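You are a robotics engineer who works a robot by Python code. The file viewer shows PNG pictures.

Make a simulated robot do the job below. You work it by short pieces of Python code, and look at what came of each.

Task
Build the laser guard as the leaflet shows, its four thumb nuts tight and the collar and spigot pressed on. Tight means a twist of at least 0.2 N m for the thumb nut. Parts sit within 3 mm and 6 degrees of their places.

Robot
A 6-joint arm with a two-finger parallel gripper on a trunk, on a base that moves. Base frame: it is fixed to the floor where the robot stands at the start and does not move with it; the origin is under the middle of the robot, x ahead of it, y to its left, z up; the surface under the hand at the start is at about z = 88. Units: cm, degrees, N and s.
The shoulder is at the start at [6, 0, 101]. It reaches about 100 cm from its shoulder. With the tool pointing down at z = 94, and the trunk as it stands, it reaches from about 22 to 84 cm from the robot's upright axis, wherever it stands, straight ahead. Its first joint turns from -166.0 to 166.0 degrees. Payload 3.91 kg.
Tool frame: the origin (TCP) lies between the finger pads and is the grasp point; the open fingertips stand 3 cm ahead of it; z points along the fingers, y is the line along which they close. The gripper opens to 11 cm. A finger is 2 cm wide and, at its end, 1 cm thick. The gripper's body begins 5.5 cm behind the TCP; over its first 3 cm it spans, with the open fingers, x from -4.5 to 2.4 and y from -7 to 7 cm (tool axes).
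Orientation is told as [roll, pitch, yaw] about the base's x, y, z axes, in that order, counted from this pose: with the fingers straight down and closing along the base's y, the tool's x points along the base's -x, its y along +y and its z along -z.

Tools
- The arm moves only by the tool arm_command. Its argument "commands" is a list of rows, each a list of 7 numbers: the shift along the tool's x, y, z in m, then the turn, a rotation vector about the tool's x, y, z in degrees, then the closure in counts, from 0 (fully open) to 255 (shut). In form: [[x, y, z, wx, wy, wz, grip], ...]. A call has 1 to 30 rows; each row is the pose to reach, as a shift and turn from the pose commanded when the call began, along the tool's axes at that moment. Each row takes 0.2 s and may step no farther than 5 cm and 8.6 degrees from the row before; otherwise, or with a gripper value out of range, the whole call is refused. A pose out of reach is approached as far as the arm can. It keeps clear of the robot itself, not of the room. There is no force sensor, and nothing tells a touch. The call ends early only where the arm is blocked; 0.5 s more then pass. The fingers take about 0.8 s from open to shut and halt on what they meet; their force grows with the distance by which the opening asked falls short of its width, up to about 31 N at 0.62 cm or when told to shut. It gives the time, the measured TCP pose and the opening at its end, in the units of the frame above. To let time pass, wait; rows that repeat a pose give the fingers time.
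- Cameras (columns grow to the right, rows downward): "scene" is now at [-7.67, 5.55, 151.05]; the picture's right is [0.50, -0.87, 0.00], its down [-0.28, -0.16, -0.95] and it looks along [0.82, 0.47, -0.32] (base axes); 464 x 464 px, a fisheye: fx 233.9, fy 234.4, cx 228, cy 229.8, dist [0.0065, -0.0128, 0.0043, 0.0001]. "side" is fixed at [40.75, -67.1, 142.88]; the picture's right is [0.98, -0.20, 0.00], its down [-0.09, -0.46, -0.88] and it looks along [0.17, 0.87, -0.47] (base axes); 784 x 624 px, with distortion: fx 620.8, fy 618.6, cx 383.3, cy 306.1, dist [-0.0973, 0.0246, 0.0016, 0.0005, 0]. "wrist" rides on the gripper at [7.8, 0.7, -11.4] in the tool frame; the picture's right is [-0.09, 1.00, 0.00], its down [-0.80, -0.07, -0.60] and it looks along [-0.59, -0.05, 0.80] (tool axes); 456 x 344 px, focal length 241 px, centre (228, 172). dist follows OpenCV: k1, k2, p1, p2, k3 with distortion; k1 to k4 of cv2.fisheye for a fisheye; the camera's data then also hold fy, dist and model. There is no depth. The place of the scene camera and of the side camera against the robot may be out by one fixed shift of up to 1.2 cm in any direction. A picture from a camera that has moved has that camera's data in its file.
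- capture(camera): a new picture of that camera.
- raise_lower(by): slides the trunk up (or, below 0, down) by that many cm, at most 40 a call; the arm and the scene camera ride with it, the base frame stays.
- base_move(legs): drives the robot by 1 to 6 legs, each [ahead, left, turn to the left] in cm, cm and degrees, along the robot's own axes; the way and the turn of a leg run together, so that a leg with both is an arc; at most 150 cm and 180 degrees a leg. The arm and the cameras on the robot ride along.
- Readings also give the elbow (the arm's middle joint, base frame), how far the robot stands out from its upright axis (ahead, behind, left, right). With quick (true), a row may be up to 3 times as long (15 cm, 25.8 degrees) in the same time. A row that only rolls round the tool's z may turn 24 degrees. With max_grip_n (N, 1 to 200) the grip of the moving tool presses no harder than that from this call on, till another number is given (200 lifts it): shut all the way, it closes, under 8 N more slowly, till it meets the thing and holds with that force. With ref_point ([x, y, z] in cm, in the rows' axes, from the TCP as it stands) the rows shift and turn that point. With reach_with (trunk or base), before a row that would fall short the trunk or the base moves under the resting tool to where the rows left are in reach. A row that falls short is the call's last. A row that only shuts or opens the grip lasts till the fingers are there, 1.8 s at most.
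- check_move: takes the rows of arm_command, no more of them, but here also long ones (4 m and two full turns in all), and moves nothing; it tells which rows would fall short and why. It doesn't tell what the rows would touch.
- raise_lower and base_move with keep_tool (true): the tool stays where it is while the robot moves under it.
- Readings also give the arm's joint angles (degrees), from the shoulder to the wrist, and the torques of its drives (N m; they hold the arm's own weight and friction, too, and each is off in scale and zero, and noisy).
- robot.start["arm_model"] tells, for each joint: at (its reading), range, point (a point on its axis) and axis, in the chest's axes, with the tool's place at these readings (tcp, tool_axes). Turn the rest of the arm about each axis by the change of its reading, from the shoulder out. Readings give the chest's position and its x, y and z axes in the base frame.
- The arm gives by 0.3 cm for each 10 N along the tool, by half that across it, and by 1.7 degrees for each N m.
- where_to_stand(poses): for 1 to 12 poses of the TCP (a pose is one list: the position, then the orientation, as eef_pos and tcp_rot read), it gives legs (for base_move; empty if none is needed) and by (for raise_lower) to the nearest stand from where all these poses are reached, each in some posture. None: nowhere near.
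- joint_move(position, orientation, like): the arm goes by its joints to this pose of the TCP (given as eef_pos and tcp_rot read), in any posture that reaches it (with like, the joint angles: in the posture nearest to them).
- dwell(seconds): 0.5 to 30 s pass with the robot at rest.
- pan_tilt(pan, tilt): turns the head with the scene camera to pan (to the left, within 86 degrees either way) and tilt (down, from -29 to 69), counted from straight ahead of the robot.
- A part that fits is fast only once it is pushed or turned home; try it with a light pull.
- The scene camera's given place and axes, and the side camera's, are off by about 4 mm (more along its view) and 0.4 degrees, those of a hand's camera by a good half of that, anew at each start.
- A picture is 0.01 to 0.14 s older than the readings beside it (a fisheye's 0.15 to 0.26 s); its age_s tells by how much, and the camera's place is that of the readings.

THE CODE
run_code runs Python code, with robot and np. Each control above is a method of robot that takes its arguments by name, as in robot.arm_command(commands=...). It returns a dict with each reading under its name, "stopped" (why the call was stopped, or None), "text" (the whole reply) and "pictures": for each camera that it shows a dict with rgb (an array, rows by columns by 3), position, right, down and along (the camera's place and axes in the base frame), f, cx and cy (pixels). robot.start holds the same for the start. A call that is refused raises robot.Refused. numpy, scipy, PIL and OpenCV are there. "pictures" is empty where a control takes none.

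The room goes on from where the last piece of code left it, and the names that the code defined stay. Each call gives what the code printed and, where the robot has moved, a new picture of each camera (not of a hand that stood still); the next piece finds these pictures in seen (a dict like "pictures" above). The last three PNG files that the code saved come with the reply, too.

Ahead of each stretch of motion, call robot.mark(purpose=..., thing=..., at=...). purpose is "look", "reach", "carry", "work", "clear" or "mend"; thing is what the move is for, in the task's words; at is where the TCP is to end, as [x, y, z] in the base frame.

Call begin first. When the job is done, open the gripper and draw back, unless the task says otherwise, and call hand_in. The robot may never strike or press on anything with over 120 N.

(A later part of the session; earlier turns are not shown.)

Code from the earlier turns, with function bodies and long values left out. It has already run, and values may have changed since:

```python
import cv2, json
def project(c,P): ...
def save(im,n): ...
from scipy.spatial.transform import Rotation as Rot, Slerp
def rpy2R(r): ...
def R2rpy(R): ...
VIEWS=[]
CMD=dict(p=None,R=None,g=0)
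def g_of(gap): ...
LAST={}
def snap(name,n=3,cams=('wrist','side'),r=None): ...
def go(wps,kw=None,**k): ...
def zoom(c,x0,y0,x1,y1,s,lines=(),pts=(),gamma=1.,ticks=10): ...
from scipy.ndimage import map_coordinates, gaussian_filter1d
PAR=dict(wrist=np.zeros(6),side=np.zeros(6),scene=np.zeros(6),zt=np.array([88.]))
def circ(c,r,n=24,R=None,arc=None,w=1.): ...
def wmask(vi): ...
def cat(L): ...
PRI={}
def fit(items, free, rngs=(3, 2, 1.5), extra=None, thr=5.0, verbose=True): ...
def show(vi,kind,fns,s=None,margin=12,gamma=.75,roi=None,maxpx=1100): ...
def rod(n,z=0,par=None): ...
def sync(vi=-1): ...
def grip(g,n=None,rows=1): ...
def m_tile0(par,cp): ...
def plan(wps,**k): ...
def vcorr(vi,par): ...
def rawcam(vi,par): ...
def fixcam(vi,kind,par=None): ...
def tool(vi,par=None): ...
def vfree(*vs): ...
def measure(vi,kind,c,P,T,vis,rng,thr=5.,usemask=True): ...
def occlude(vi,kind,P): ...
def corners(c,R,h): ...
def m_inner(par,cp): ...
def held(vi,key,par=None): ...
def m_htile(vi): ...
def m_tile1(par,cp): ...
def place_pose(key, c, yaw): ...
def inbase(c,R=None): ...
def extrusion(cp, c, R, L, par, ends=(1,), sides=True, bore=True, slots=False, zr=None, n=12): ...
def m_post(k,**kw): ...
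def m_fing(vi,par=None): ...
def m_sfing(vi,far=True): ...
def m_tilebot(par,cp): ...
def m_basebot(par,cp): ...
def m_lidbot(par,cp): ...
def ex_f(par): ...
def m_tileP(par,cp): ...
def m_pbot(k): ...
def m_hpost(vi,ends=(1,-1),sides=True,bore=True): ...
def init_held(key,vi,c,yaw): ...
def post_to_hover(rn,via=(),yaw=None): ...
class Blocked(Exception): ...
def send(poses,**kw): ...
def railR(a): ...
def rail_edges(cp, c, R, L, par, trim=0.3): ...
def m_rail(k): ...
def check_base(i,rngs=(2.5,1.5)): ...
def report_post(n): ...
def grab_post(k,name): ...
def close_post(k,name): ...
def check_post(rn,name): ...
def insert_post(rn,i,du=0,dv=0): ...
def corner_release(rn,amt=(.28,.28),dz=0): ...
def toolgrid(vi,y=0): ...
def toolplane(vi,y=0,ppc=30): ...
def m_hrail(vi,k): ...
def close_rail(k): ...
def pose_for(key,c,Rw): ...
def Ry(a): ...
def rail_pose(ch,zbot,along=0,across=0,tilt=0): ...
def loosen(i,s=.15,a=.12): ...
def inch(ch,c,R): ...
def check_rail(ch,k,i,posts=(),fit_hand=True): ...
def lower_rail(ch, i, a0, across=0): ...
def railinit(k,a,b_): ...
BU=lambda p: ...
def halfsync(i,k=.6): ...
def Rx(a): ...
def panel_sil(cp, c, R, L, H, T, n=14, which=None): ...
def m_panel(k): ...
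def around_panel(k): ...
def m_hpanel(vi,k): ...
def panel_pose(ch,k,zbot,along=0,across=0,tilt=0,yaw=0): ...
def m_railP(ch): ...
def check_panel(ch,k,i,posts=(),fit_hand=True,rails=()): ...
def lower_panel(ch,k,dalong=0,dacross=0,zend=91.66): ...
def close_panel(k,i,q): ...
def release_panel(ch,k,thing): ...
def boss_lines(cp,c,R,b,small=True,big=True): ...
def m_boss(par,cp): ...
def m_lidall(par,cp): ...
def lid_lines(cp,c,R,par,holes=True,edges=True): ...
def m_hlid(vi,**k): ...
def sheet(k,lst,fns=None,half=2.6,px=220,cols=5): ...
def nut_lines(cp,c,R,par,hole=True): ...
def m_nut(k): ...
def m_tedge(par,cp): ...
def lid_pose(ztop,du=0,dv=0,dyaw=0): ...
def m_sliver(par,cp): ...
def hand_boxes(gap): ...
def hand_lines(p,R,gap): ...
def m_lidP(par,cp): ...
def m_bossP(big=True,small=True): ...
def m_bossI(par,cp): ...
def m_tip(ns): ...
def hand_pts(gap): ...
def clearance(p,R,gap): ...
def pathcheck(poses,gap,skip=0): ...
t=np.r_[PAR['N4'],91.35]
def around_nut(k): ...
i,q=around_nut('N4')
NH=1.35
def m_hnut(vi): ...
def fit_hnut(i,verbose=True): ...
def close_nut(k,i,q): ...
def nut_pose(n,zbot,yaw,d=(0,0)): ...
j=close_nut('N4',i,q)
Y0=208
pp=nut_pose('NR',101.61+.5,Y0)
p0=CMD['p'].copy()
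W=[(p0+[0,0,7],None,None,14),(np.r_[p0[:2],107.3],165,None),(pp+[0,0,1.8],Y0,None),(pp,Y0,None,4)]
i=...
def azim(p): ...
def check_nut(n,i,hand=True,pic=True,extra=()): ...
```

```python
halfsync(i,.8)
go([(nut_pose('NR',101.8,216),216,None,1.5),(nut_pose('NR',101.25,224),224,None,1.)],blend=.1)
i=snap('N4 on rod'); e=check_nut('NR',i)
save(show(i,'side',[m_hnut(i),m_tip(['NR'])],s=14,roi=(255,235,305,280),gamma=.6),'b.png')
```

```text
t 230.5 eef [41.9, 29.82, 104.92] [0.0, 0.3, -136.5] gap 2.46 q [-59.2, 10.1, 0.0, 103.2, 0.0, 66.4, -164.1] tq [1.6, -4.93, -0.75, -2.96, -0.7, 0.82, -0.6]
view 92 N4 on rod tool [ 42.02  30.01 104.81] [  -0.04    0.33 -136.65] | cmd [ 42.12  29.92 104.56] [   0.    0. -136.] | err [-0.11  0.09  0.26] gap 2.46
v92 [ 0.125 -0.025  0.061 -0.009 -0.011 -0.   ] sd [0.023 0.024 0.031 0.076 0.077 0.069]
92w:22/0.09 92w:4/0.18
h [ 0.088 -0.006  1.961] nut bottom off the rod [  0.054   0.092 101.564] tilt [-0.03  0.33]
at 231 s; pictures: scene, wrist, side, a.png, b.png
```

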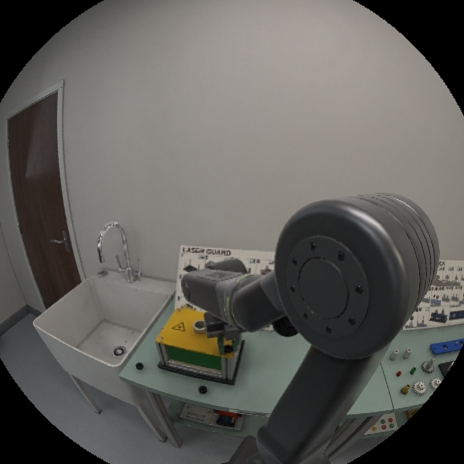

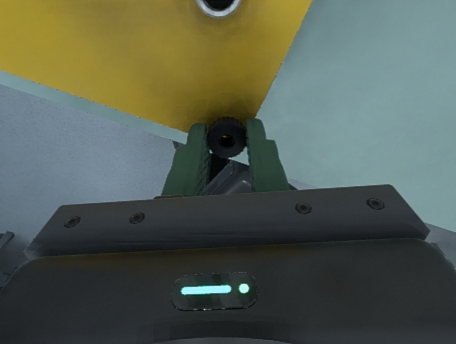

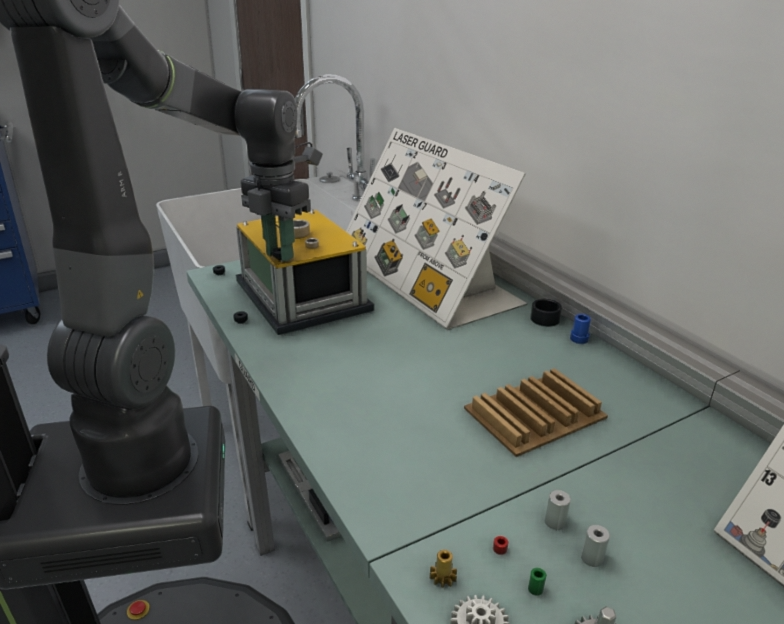

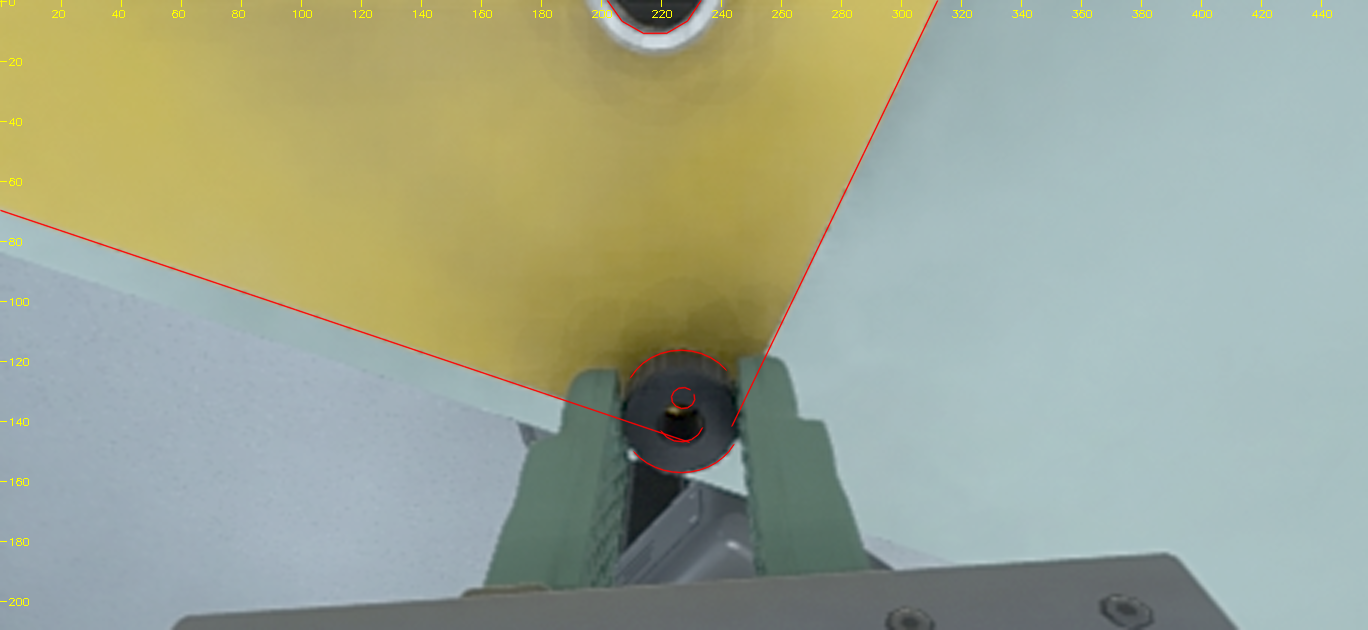

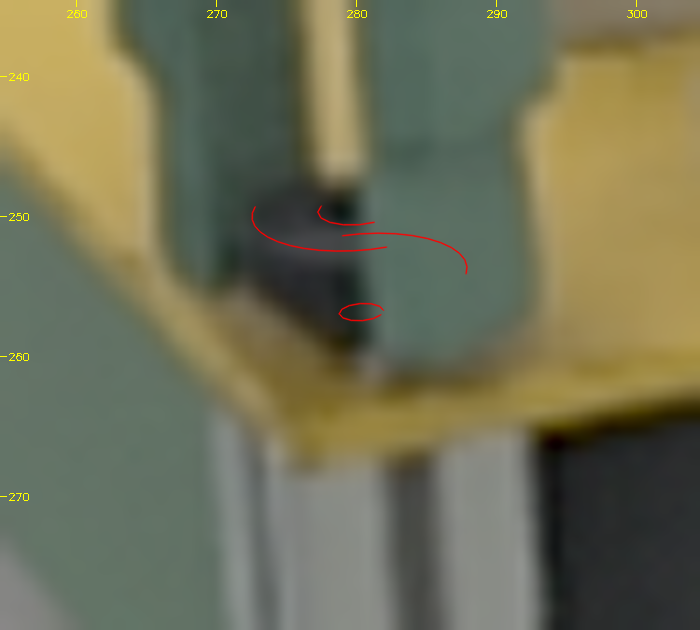

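```python
def turn(deg,dz=0,step=8.4,shift=(0,0)):
    # clockwise from above, about the held nut's axis
    n=int(np.ceil(abs(deg)/step)); p0,R0_=CMD['p'].copy(),CMD['R'].copy(); h=np.r_[PAR['h_nut'][:2],0]; c=p0+R0_@h; P=[]
    for k in range(1,n+1):
        R=R0_@Rot.from_rotvec([0,0,deg*k/n],degrees=True).as_matrix(); P.append((c-R@h+[0,0,dz*k/n]+np.r_[shift,0]*min(1,k/3),R,CMD['g']))
    return send(P)
robot.mark(purpose='work',thing='thumb nut',at=list(CMD['p'].round(1)))
turn(120)
i=snap('N4 turn1'); e=check_nut('NR',i)
save(show(i,'side',[m_hnut(i),m_tip(['NR'])],s=14,roi=(255,235,305,280),gamma=.6),'b.png')
```

```text
t 233.9 eef [42.13, 30.07, 104.76] [-0.4, -0.1, 104.1] gap 2.46 q [-59.4, 10.2, 0.0, 103.2, -0.2, 66.2, -44.5] tq [2.02, -5.82, -0.65, -3.27, -0.08, 1.32, -0.27]
view 93 N4 turn1 tool [ 42.09  30.01 104.81] [ -0.34  -0.13 104.03] | cmd [ 42.15  30.07 104.56] [  0.   0. 104.] | err [-0.06 -0.06  0.25] gap 2.46
v93 [-0.011  0.119 -0.117 -0.013  0.018  0.016] sd [0.036 0.051 0.057 0.078 0.075 0.079]
93w:7/0.33 93w:10/0.09
h [ 0.075 -0.01   1.961] nut bottom off the rod [ -0.041   0.095 101.381] tilt [-0.32 -0.13]
at 234 s; pictures: scene, wrist, side, a.png, b.png
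```

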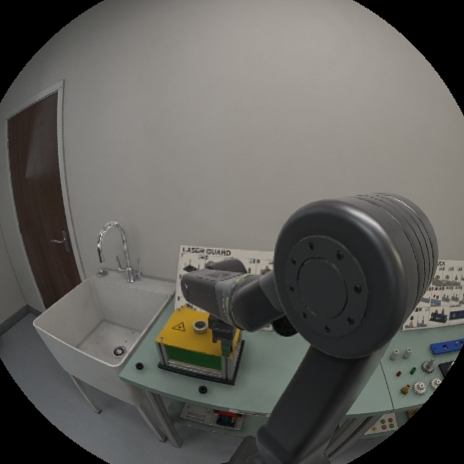

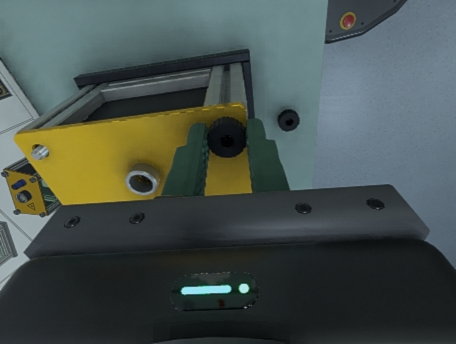

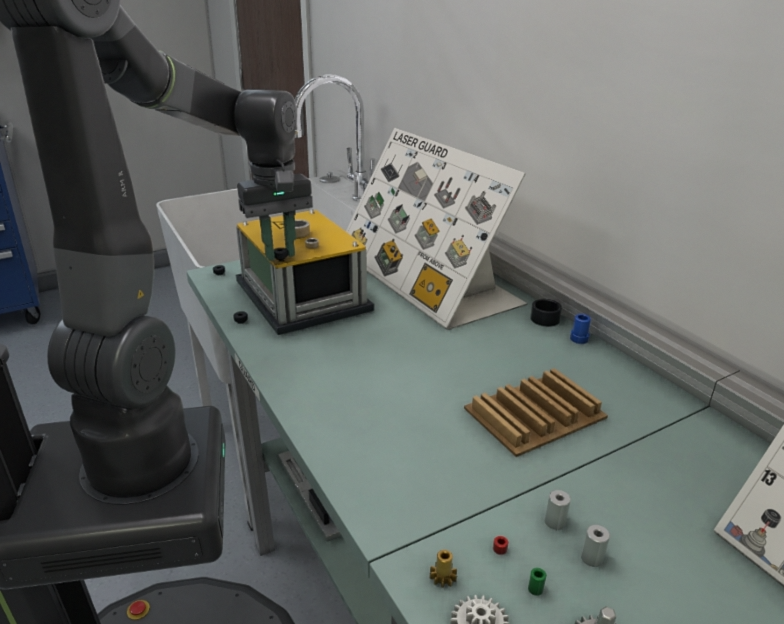

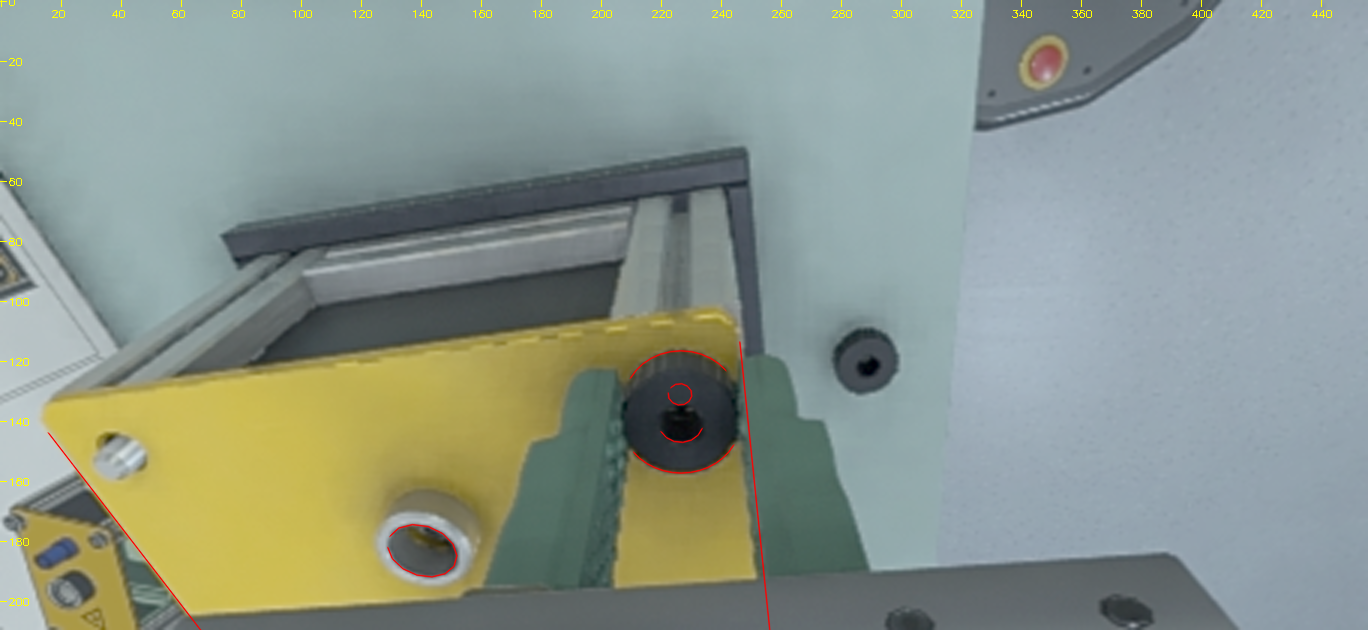

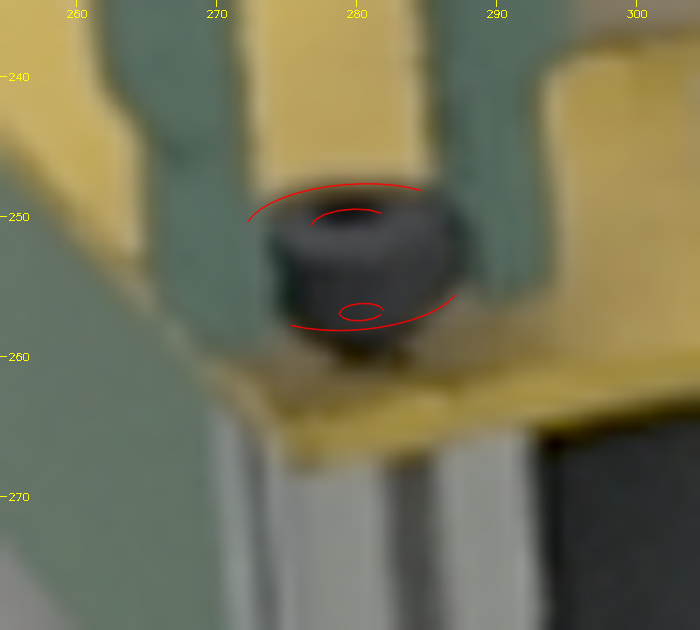

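```python
turn(210,dz=-.05,shift=(-.05,-.05))
i=snap('N4 turn2'); e=check_nut('NR',i)
save(show(i,'side',[m_hnut(i),m_tip(['NR'])],s=14,roi=(255,235,305,280),gamma=.6),'b.png')
```

```text
t 239.2 eef [42.07, 29.9, 104.74] [0.3, 0.3, -106.0] gap 2.46 q [-59.3, 10.2, 0.0, 103.4, -0.2, 66.0, 165.4] tq [0.84, -5.6, -0.58, -4.09, -0.4, 0.73, -0.38]
view 94 N4 turn2 tool [ 42.08  29.84 104.85] [   0.27    0.25 -106.  ] | cmd [ 42.12  29.87 104.51] [   0.    0. -106.] | err [-0.04 -0.04  0.34] gap 2.46
v94 [ 0.041  0.166 -0.132  0.011  0.022  0.064] sd [0.023 0.025 0.028 0.076 0.074 0.067]
94w:23/0.13 94w:8/0.29
h [ 0.07  -0.007  1.954] nut bottom off the rod [ -0.01    0.111 101.416] tilt [0.25 0.25]
at 239 s; pictures: scene, wrist, side, a.png, b.png
```

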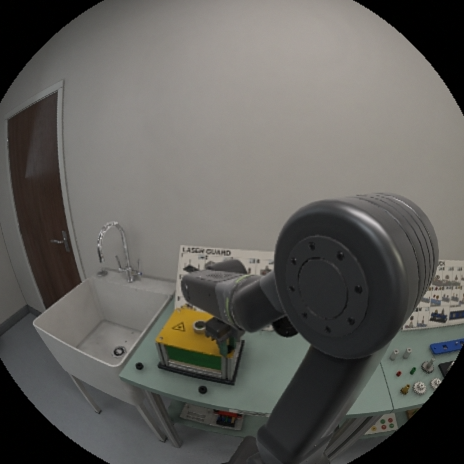

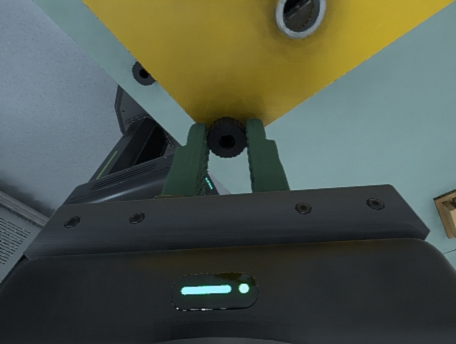

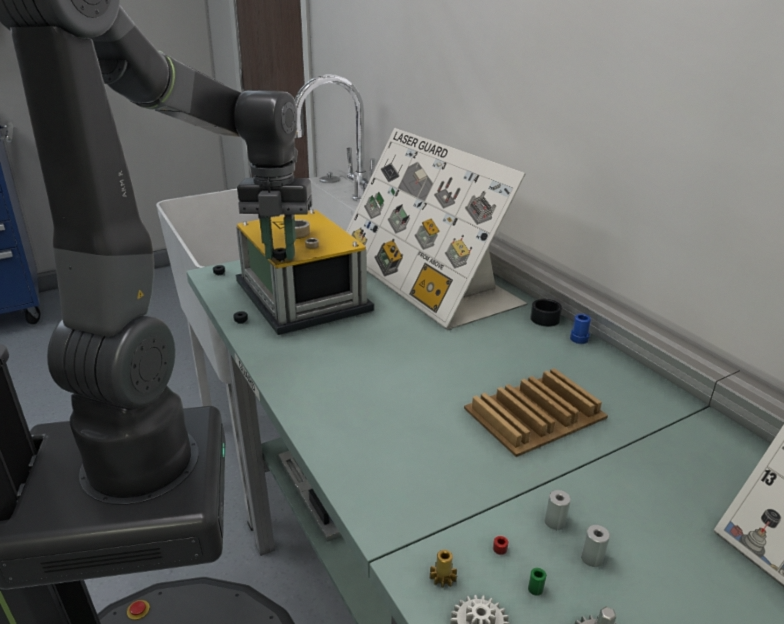

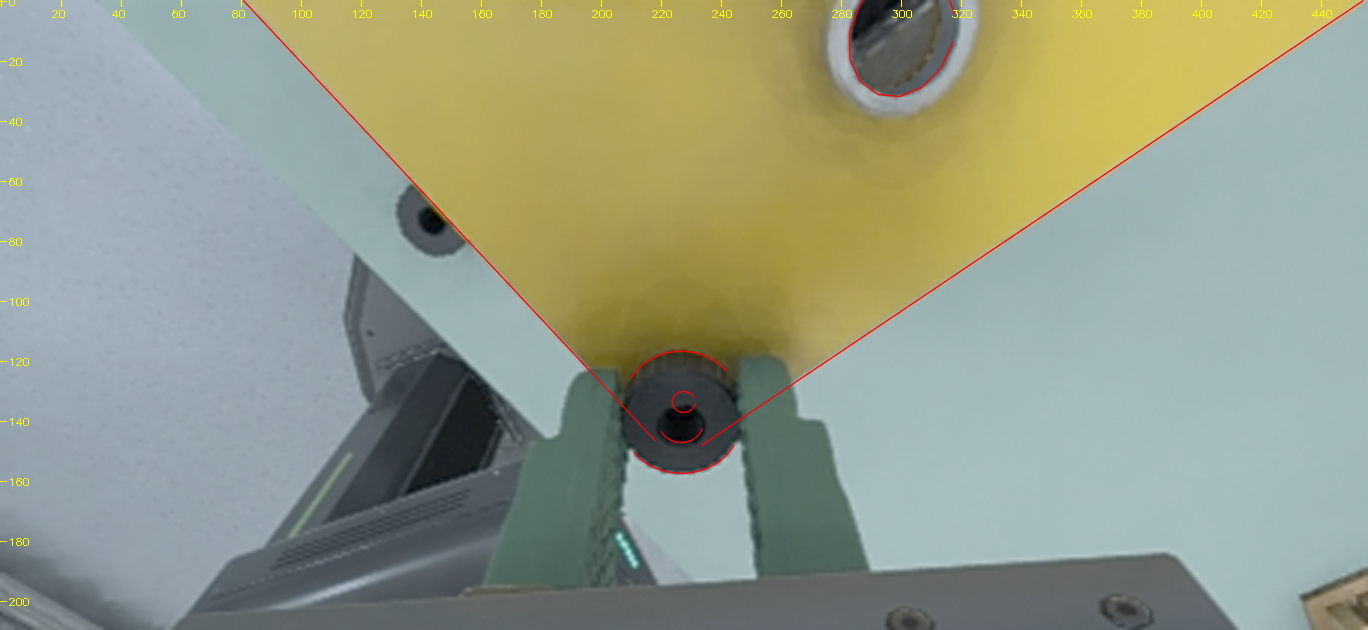

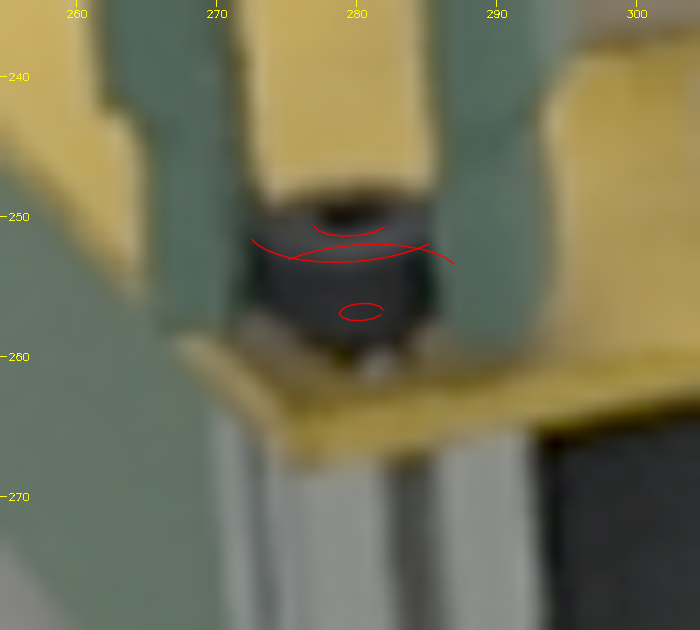

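```python
go([(CMD['p']+[0,0,.55],None,None,2)],blend=.1)
i=snap('N4 pull'); e=check_nut('NR',i,pic=False)
save(show(i,'side',[m_hnut(i),m_tip(['NR'])],s=14,roi=(255,235,305,280),gamma=.6),'b.png')
```

```text
t 239.7 eef [42.08, 29.92, 104.74] [0.0, -0.2, -105.9] gap 2.46 q [-59.2, 10.3, 0.0, 103.1, -0.1, 66.5, 165.3] tq [3.47, -11.1, -0.89, -11.05, -1.98, 0.66, -0.3]
view 95 N4 pull tool [ 42.1   29.99 104.69] [   0.07   -0.03 -106.  ] | cmd [ 42.12  29.87 105.06] [   0.    0. -106.] | err [-0.02  0.11 -0.37] gap 2.46
v95 [ 0.04   0.01   0.005 -0.027 -0.013  0.   ] sd [0.023 0.025 0.028 0.076 0.073 0.066]
95w:23/0.10 95w:8/0.34
h [ 0.072 -0.008  1.953] nut bottom off the rod [  0.      0.086 101.396] tilt [ 0.09 -0.05]
at 240 s; pictures: scene, wrist, side, b.png
```

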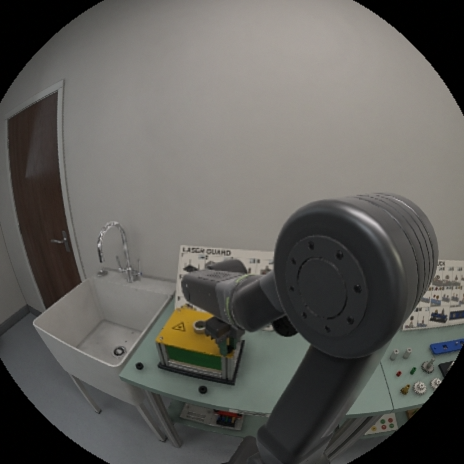

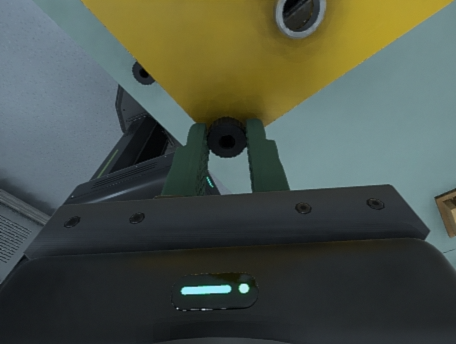

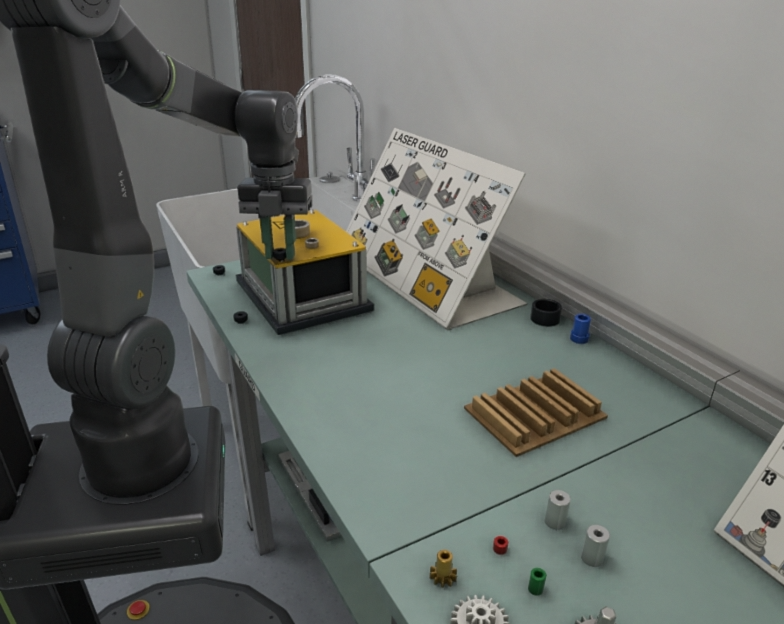

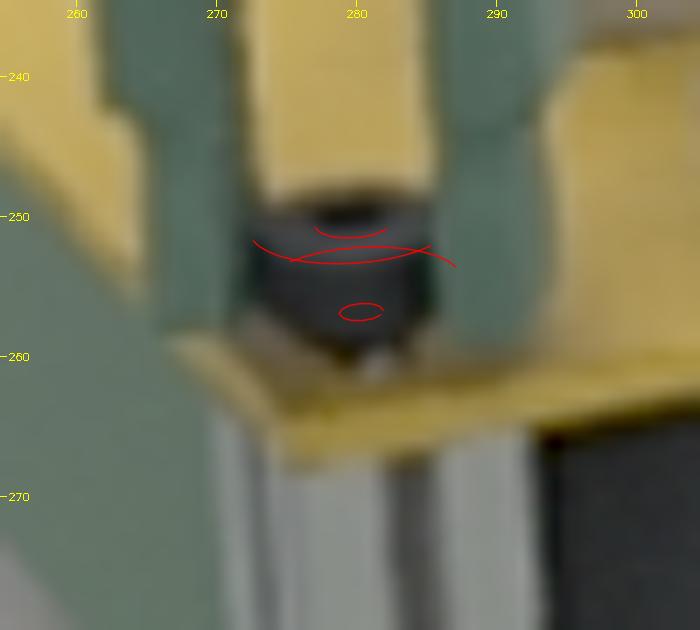

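```python
GO=g_of(3.4)
def rolls(p0,p1,R0_,deg,g,step=23.6):
    n=int(np.ceil(abs(deg)/step)); return [(p0+(p1-p0)*k/n,R0_@Rot.from_rotvec([0,0,deg*k/n],degrees=True).as_matrix(),g) for k in range(1,n+1)]
def stroke(c,dz,deg=330,n=16,fwd=None,step=23.6):
    # c: TCP place for the new grip
    fwd=deg if fwd is None else fwd
    P=[(CMD['p'].copy(),CMD['R'],GO)]+rolls(CMD['p'].copy(),np.array(c),CMD['R'],-deg,GO)
    R1=P[-1][1]; P+=[(np.array(c),R1,255)]+rolls(np.array(c),np.array(c)+[0,0,dz],R1,fwd,255,step)
    return send(P,max_grip_n=n)
send([(np.r_[CMD['p'][:2],104.74],CMD['R'],255)])
try:
    stroke([42.11,29.96,104.72],-.13)
except robot.Refused as ex: print('refused',ex)
i=snap('N4 s2'); PRI['h_nut']=(np.array([0,0,1.96,0,0,0]),np.array([.15,.03,.1,1,1,1])); e=check_nut('NR',i)
save(show(i,'side',[m_hnut(i),m_tip(['NR'])],s=14,roi=(255,235,305,280),gamma=.6),'b.png')
```

```text
t 240.1 eef [42.08, 29.92, 104.74] [-0.1, -0.1, -105.9] gap 2.45 q [-59.1, 10.4, 0.0, 103.1, 0.0, 66.5, 165.2] tq [3.23, -7.15, -0.72, -8.19, -1.54, 0.35, -0.35]
t 248.2 eef [42.07, 29.87, 104.64] [0.2, 0.0, -106.2] gap 2.48 q [-59.2, 10.5, 0.0, 103.3, -0.1, 66.2, 165.6] tq [2.24, -7.67, -0.78, -6.34, -0.95, 1.02, -0.31]
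view 96 N4 s2 tool [ 42.07  30.01 104.59] [   0.05    0.07 -106.28] | cmd [ 42.11  29.96 104.59] [   0.    0. -106.] | err [-0.04  0.05 -0.  ] gap 2.48
v96 [ 0.076  0.059 -0.003 -0.014  0.01   0.057] sd [0.022 0.025 0.027 0.076 0.073 0.068]
96w:22/0.15 96w:9/0.27
h [ 0.041 -0.003  1.888] nut bottom off the rod [  0.002   0.133 101.349] tilt [0.05 0.05]
at 248 s; pictures: scene, wrist, side, a.png, b.png
```

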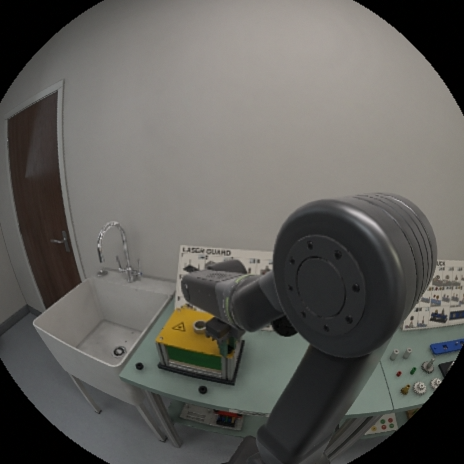

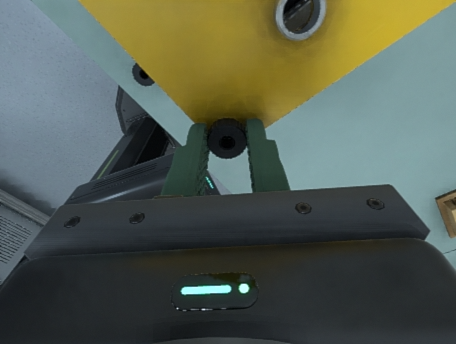

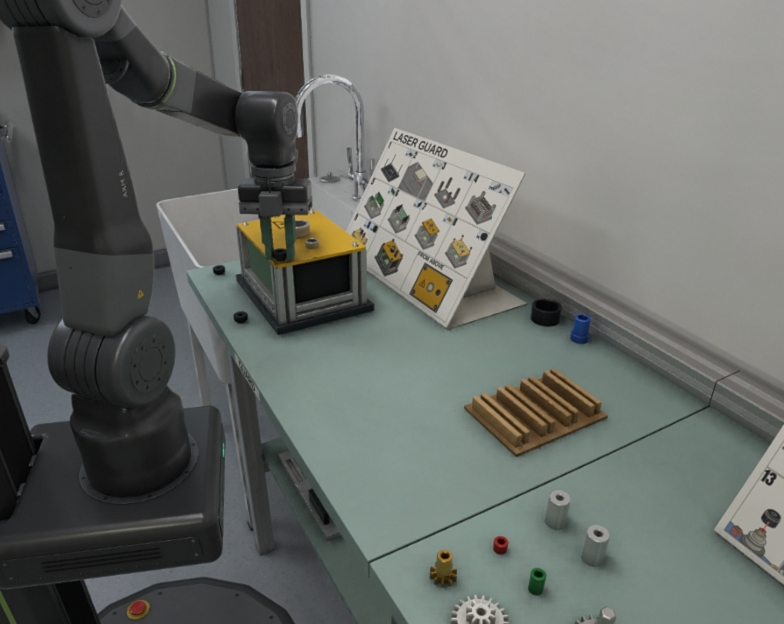

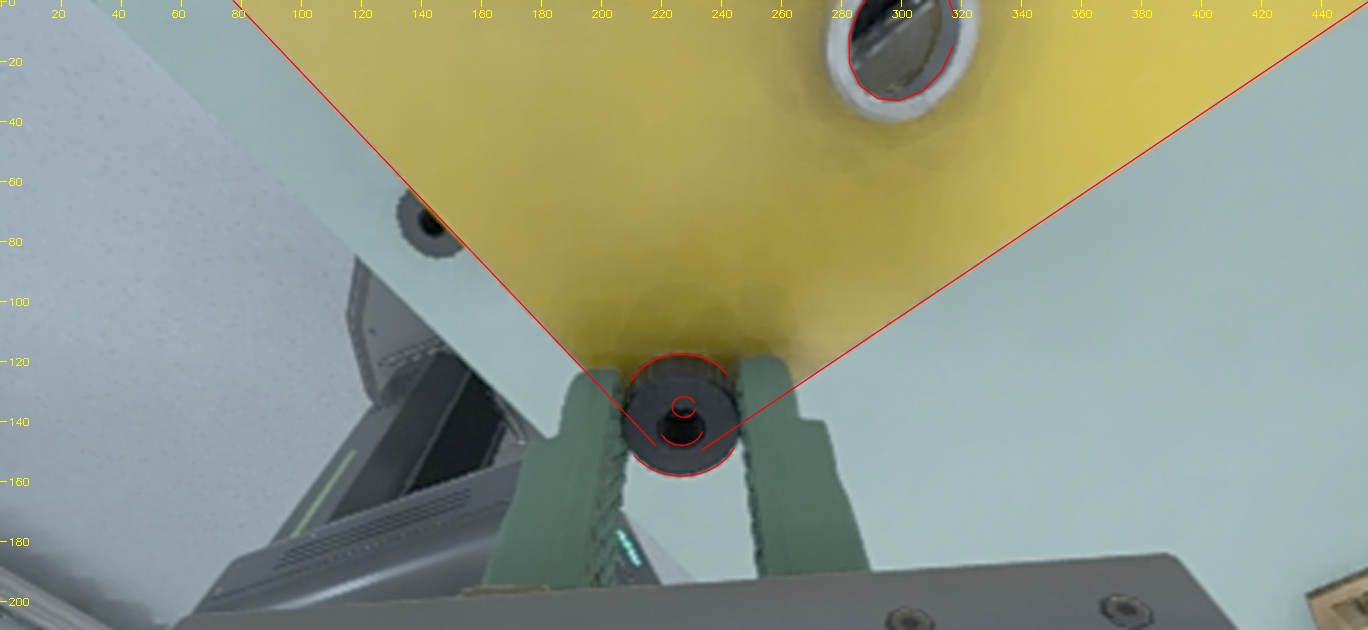

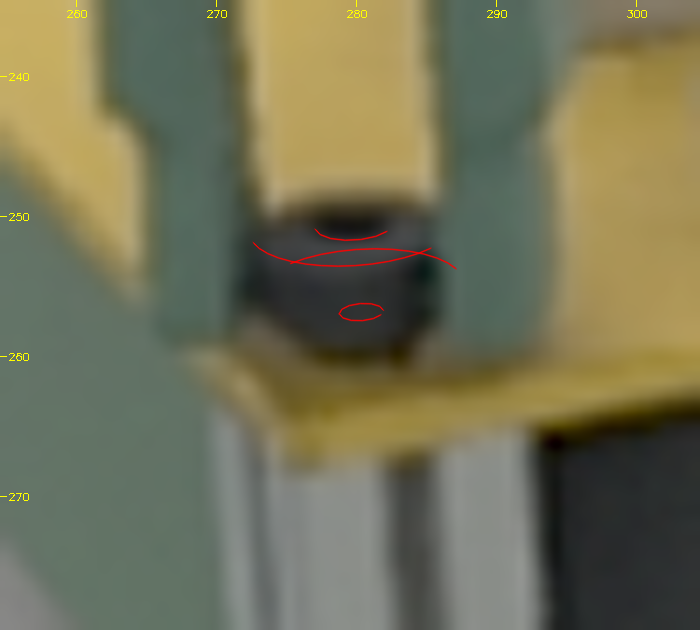

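```python
def nut_side(n,i,z0=102.5,verbose=True):
    # height of the nut's top from its far rim against the lid
    c=fixcam(i,'side'); img=c['rgb'].astype(float)[...,0]; ctr=rod(n,0); d=c['position']-ctr; a0=np.degrees(np.arctan2(d[1],d[0]))
    zs=np.arange(101.9,103.7,.02); prof=[]
    for z in zs:
        uv=project(c,circ(rod(n,z),1.25,7,arc=(a0+160,a0+200))[0]); prof.append(map_coordinates(img,[uv[:,1],uv[:,0]],order=3).mean())
    prof=np.array(prof); g=gaussian_filter1d(prof,4,order=1); k=g.argmax(); w=np.clip(g-.6*g[k],0,None); w[np.abs(zs-zs[k])>.3]=0
    return (w*zs).sum()/w.sum()
print([round(nut_side('NR',v),3) for v in (93,94,95,96)])
stroke([42.11,29.97,104.63],-.115)
i=snap('N4 s3'); print(nut_side('NR',i))
save(show(i,'side',[m_tip(['NR'])],s=14,roi=(255,235,305,280),gamma=.6),'b.png')
```

```text
[np.float64(102.819), np.float64(102.775), np.float64(102.776), np.float64(102.663)]
t 256.3 eef [42.06, 29.85, 104.63] [0.1, 0.2, -106.1] gap 2.53 q [-59.2, 10.4, 0.0, 103.3, -0.1, 66.0, 165.3] tq [1.2, -6.15, -0.58, -7.24, -0.75, 0.42, -0.29]
view 97 N4 s3 tool [ 42.22  29.92 104.59] [   0.08    0.2  -105.98] | cmd [ 42.11  29.97 104.52] [   0.    0. -106.] | err [ 0.11 -0.05  0.07] gap 2.53
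102.53690297529043
at 256 s; pictures: scene, wrist, side, b.png
```

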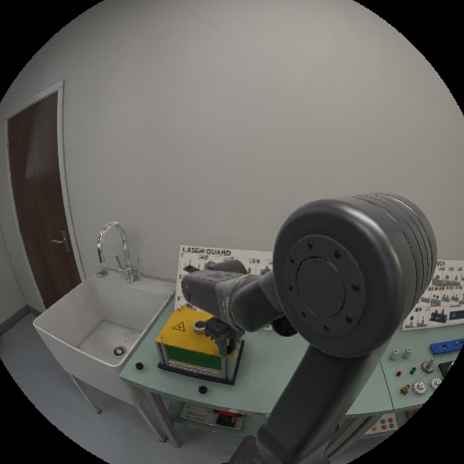

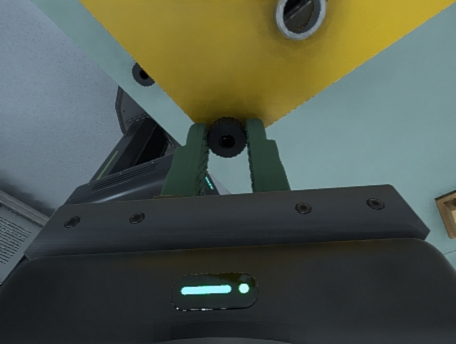

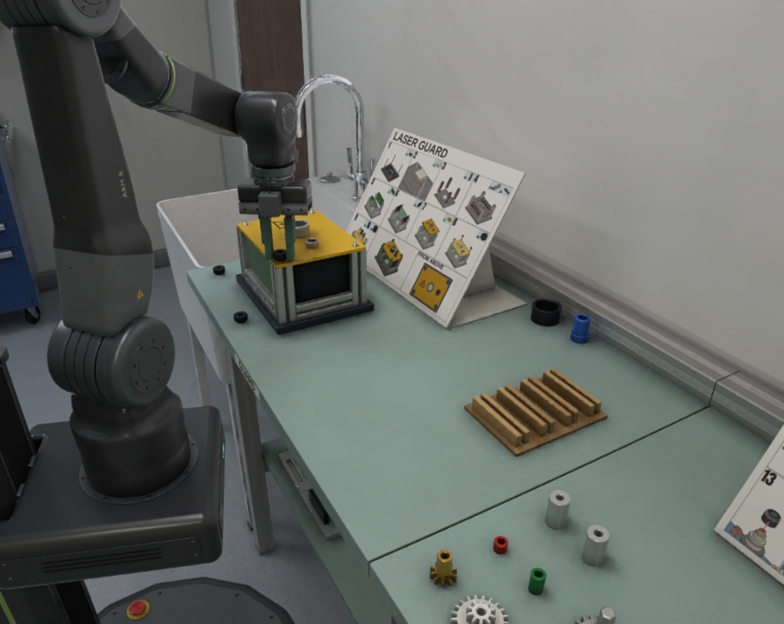

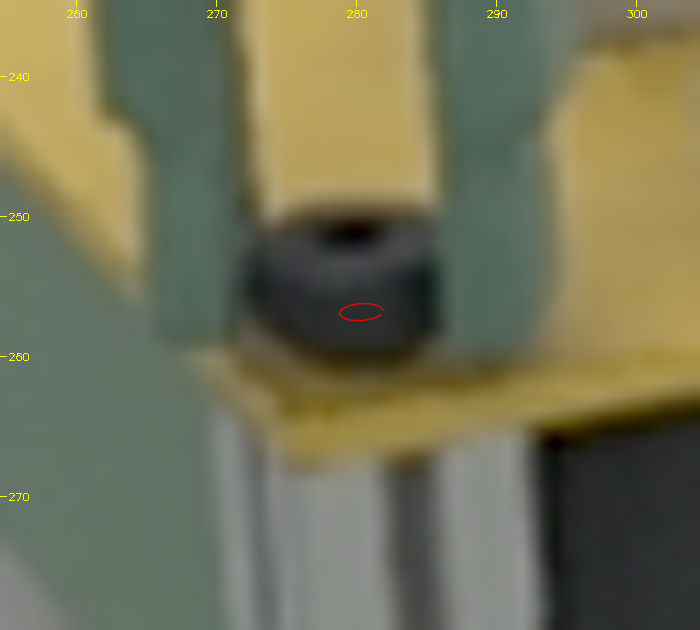

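```python
zt=102.537
for s in range(3):
    stroke([42.11,29.97,zt+1.97],-.115)
    i=snap('N4 s%d'%(s+4)); z=nut_side('NR',i); tq=LAST['r']['joint torques'][6]; print('top',round(z,3),'sank',round(zt-z,3),'j7',tq)
    sank=zt-z; zt=z
    if tq>-.18 or sank<.08: break
save(show(i,'side',[m_tip(['NR'])],s=14,roi=(255,235,305,280),gamma=.6),'b.png')
```

```text
t 264.1 eef [42.03, 29.93, 104.42] [0.1, 0.0, -106.2] gap 2.48 q [-59.3, 10.6, 0.0, 103.6, -0.2, 65.7, 165.5] tq [1.06, -7.46, -0.93, -7.08, -0.99, 0.71, -0.2]
view 98 N4 s4 tool [ 42.01  29.93 104.26] [   0.11    0.05 -106.07] | cmd [ 42.11  29.97 104.39] [   0.    0. -106.] | err [-0.1  -0.04 -0.13] gap 2.48
top 102.437 sank 0.1 j7 -0.2
t 272.0 eef [42.17, 30.09, 104.34] [-0.1, 0.1, -105.8] gap 2.49 q [-59.1, 10.8, 0.0, 103.3, 0.2, 65.8, 164.9] tq [1.48, -8.09, -0.92, -6.14, -0.86, 0.83, -0.17]
view 99 N4 s5 tool [ 42.15  30.05 104.38] [  -0.08    0.14 -105.83] | cmd [ 42.11  29.97 104.29] [   0.    0. -106.] | err [0.04 0.08 0.09] gap 2.49
top 102.407 sank 0.031 j7 -0.17
at 272 s; pictures: scene, wrist, side, b.png
```

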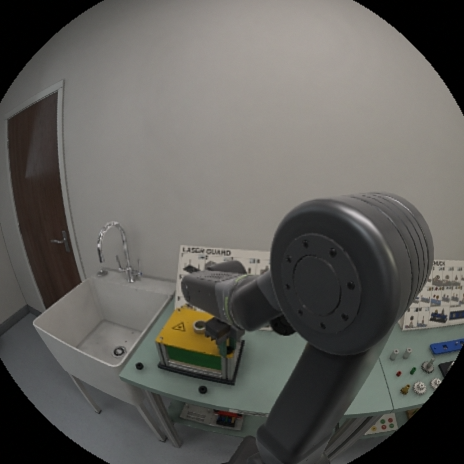

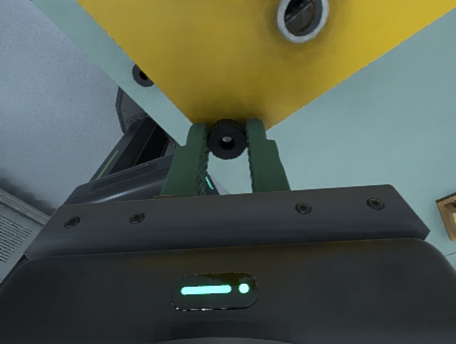

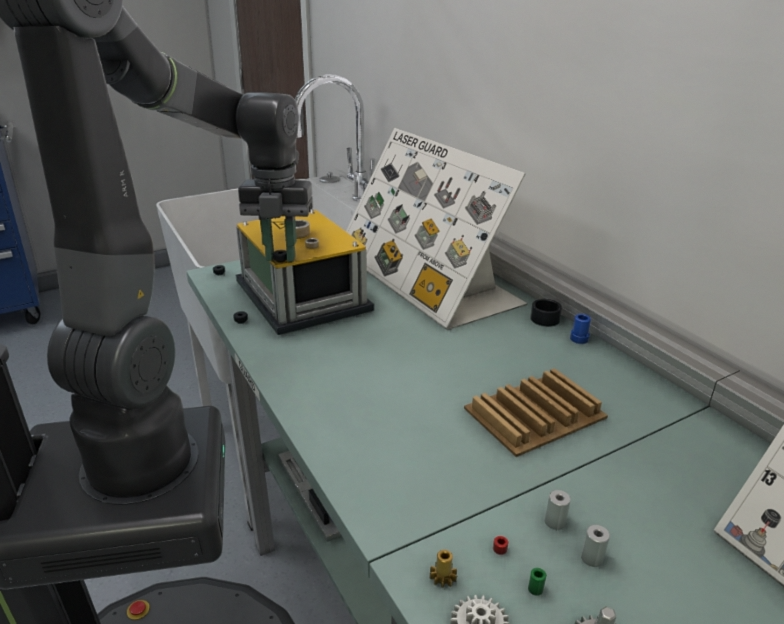

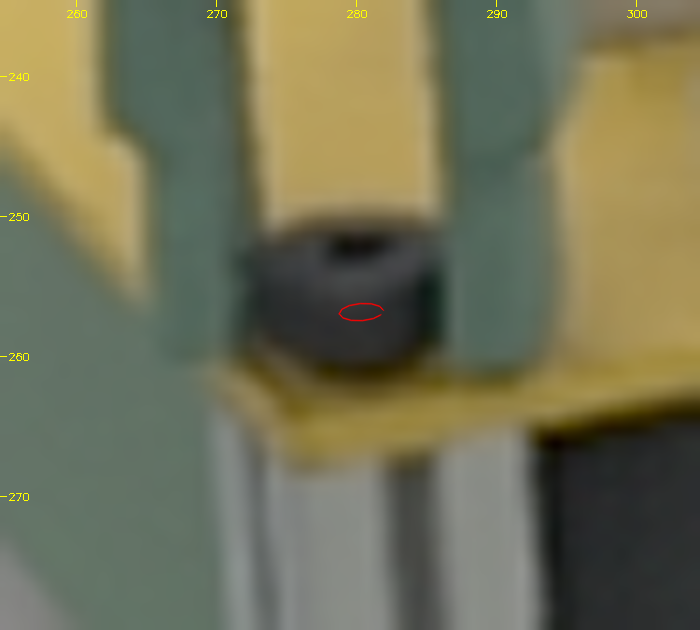

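```python
stroke([42.11,29.99,104.4],0,deg=110,n=200,fwd=48,step=8)
i=snap('N4 tight1'); print(nut_side('NR',i))
def knurl(i):
    return np.array(zoom(fixcam(i,'wrist'),200,110,254,164,10,gamma=.45))[:540,:540]
save(np.hstack([knurl(i-1),knurl(i)]),'a.png')
```

```text
t 276.4 eef [41.99, 29.97, 104.38] [-0.1, -0.2, -43.7] gap 2.45 q [-59.4, 10.7, 0.0, 103.3, 0.0, 66.1, 103.1] tq [0.57, -7.13, -0.57, -7.18, -0.43, 0.63, -0.03]
view 100 N4 tight1 tool [ 42.08  30.13 104.45] [ -0.06  -0.11 -43.52] | cmd [ 42.11  29.99 104.4 ] [  0.   0. -44.] | err [-0.03  0.14  0.05] gap 2.45
102.4281300601031
at 276 s; pictures: scene, wrist, side, a.png
```

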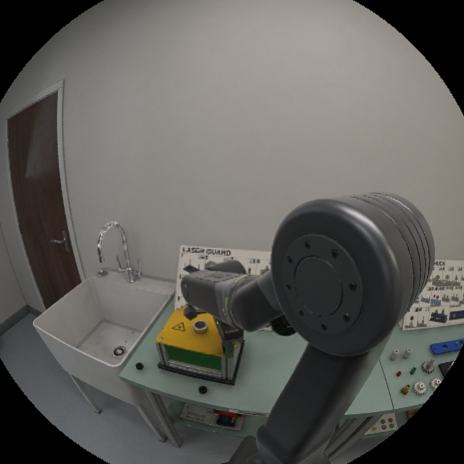

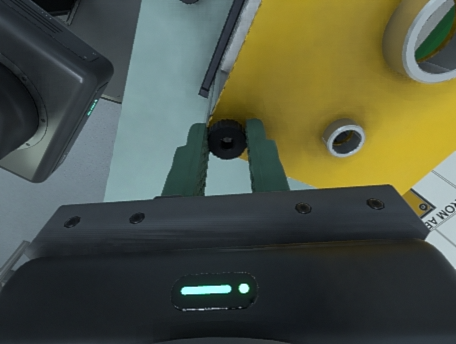

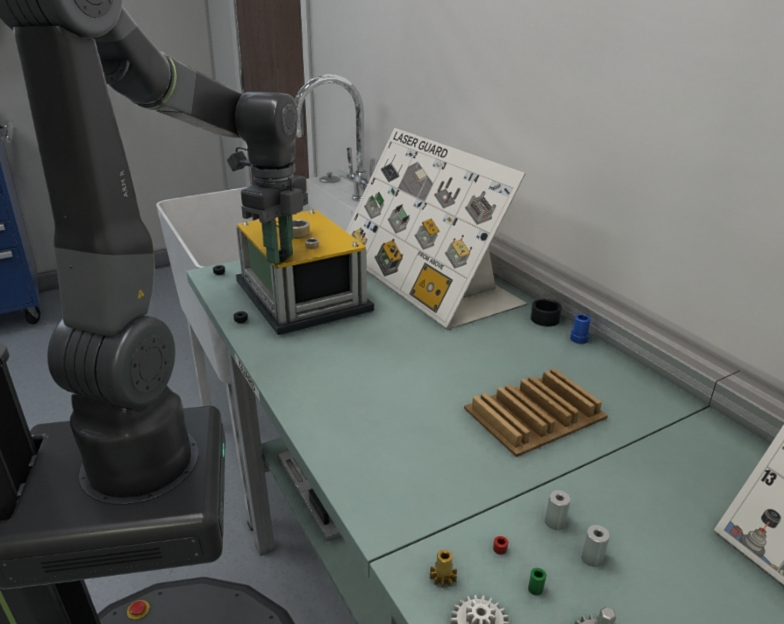

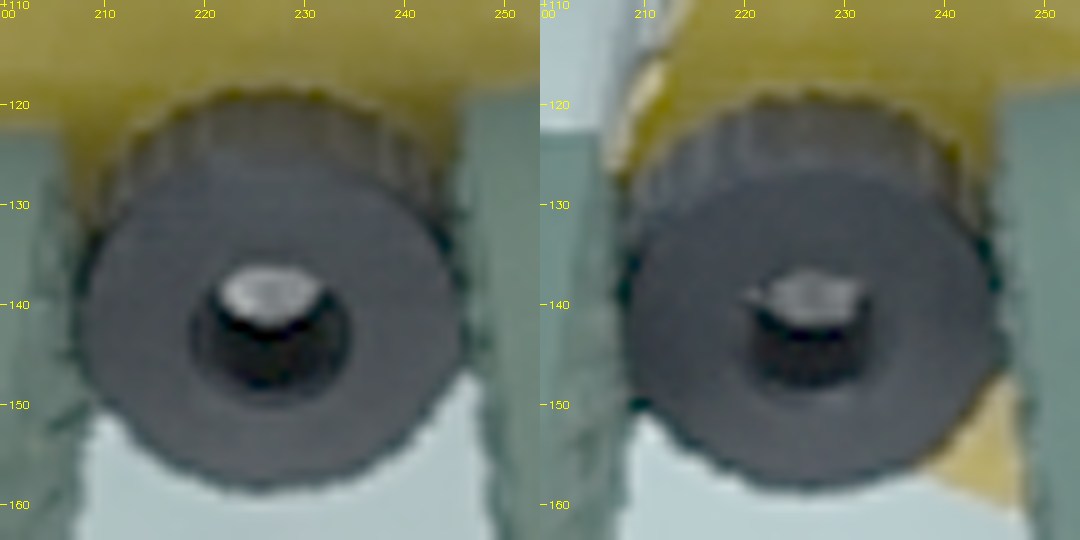

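```python
def prof_side(i,xy,r,zs,ch=0,far=False):
    c=fixcam(i,'side'); img=c['rgb'].astype(float)[...,ch]; ctr=np.r_[xy,0]; d=c['position']-ctr; a0=np.degrees(np.arctan2(d[1],d[0]))+180*far
    return np.array([map_coordinates(img,project(c,circ(np.r_[xy,z],r,5,arc=(a0-15,a0+15))[0])[:,::-1].T,order=3).mean() for z in zs])
ims=[]
for v,xy,zb in ((82,PAR['N4'],87.95),(82,PAR['N3'],87.95),(99,rod('NR',0)[:2],100.87)):
    c=fixcam(v,'side'); u=project(c,np.r_[xy,zb+.7][None])[0]; s=5.6/np.linalg.norm(project(c,np.r_[xy,zb+1][None])[0]-project(c,np.r_[xy,zb][None])[0])*16
    M=np.array([[s,0,200-u[0]*s],[0,s,200-u[1]*s]]); im=cv2.warpAffine(c['rgb'],M,(400,400),flags=cv2.INTER_LANCZOS4); im=(255*(im/255.)**.55).astype(np.uint8); im2=im.copy()
    for r,z in((1.25,1.35),(1.25,.5),(.8,0)):
        cv2.polylines(im2,[((project(c,circ(np.r_[xy,zb+z],r,40)[0])@M[:,:2].T+M[:,2])*16).astype(np.int32)],True,(255,0,0),1,cv2.LINE_AA,4)
    ims.append(np.vstack([im,im2]))
save(np.hstack(ims),'a.png')
for v in (96,97,98,99,100):
    PRI['h_nut']=(np.array([0,0,1.9,0,0,0]),np.array([.06,.03,.3,1,1,1])); check_nut('NR',v,pic=False)
save(show(93,'wrist',[m_lidP],roi=(100,80,260,160),s=8),'b.png')
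```

```text
v96 [ 0.076  0.059 -0.003 -0.014  0.01   0.057] sd [0.022 0.025 0.027 0.076 0.073 0.068]
96w:22/0.15 96w:9/0.27
h [0.044 0.    1.884] nut bottom off the rod [  0.003   0.135 101.354] tilt [0.05 0.05]
v97 [-0.062  0.1   -0.025 -0.018 -0.002  0.008] sd [0.023 0.025 0.026 0.076 0.074 0.065]
97w:23/0.09 97w:8/0.31
h [ 0.06  -0.002  1.998] nut bottom off the rod [  0.018   0.109 101.22 ] tilt [0.09 0.18]
v98 [ 0.131  0.078  0.027 -0.023 -0.018  0.032] sd [0.022 0.025 0.027 0.076 0.074 0.067]
98w:22/0.11 98w:7/0.25
h [0.099 0.    1.817] nut bottom off the rod [  0.025   0.127 101.122] tilt [0.13 0.03]
v99 [ 0.036  0.055 -0.064 -0.011  0.003  0.032] sd [0.022 0.023 0.025 0.076 0.072 0.068]
99w:21/0.14 99w:8/0.09
h [0.013 0.    1.839] nut bottom off the rod [  0.03    0.148 101.129] tilt [-0.09  0.13]
v100 [ 0.007  0.025 -0.143  0.003  0.064 -0.023] sd [0.026 0.025 0.036 0.076 0.069 0.07 ]
100w:3/0.19 100w:23/0.15
h [-0.054 -0.002  1.924] nut bottom off the rod [ -0.052   0.136 101.03 ] tilt [-0.1  -0.06]
at 276 s; pictures: a.png, b.png
```

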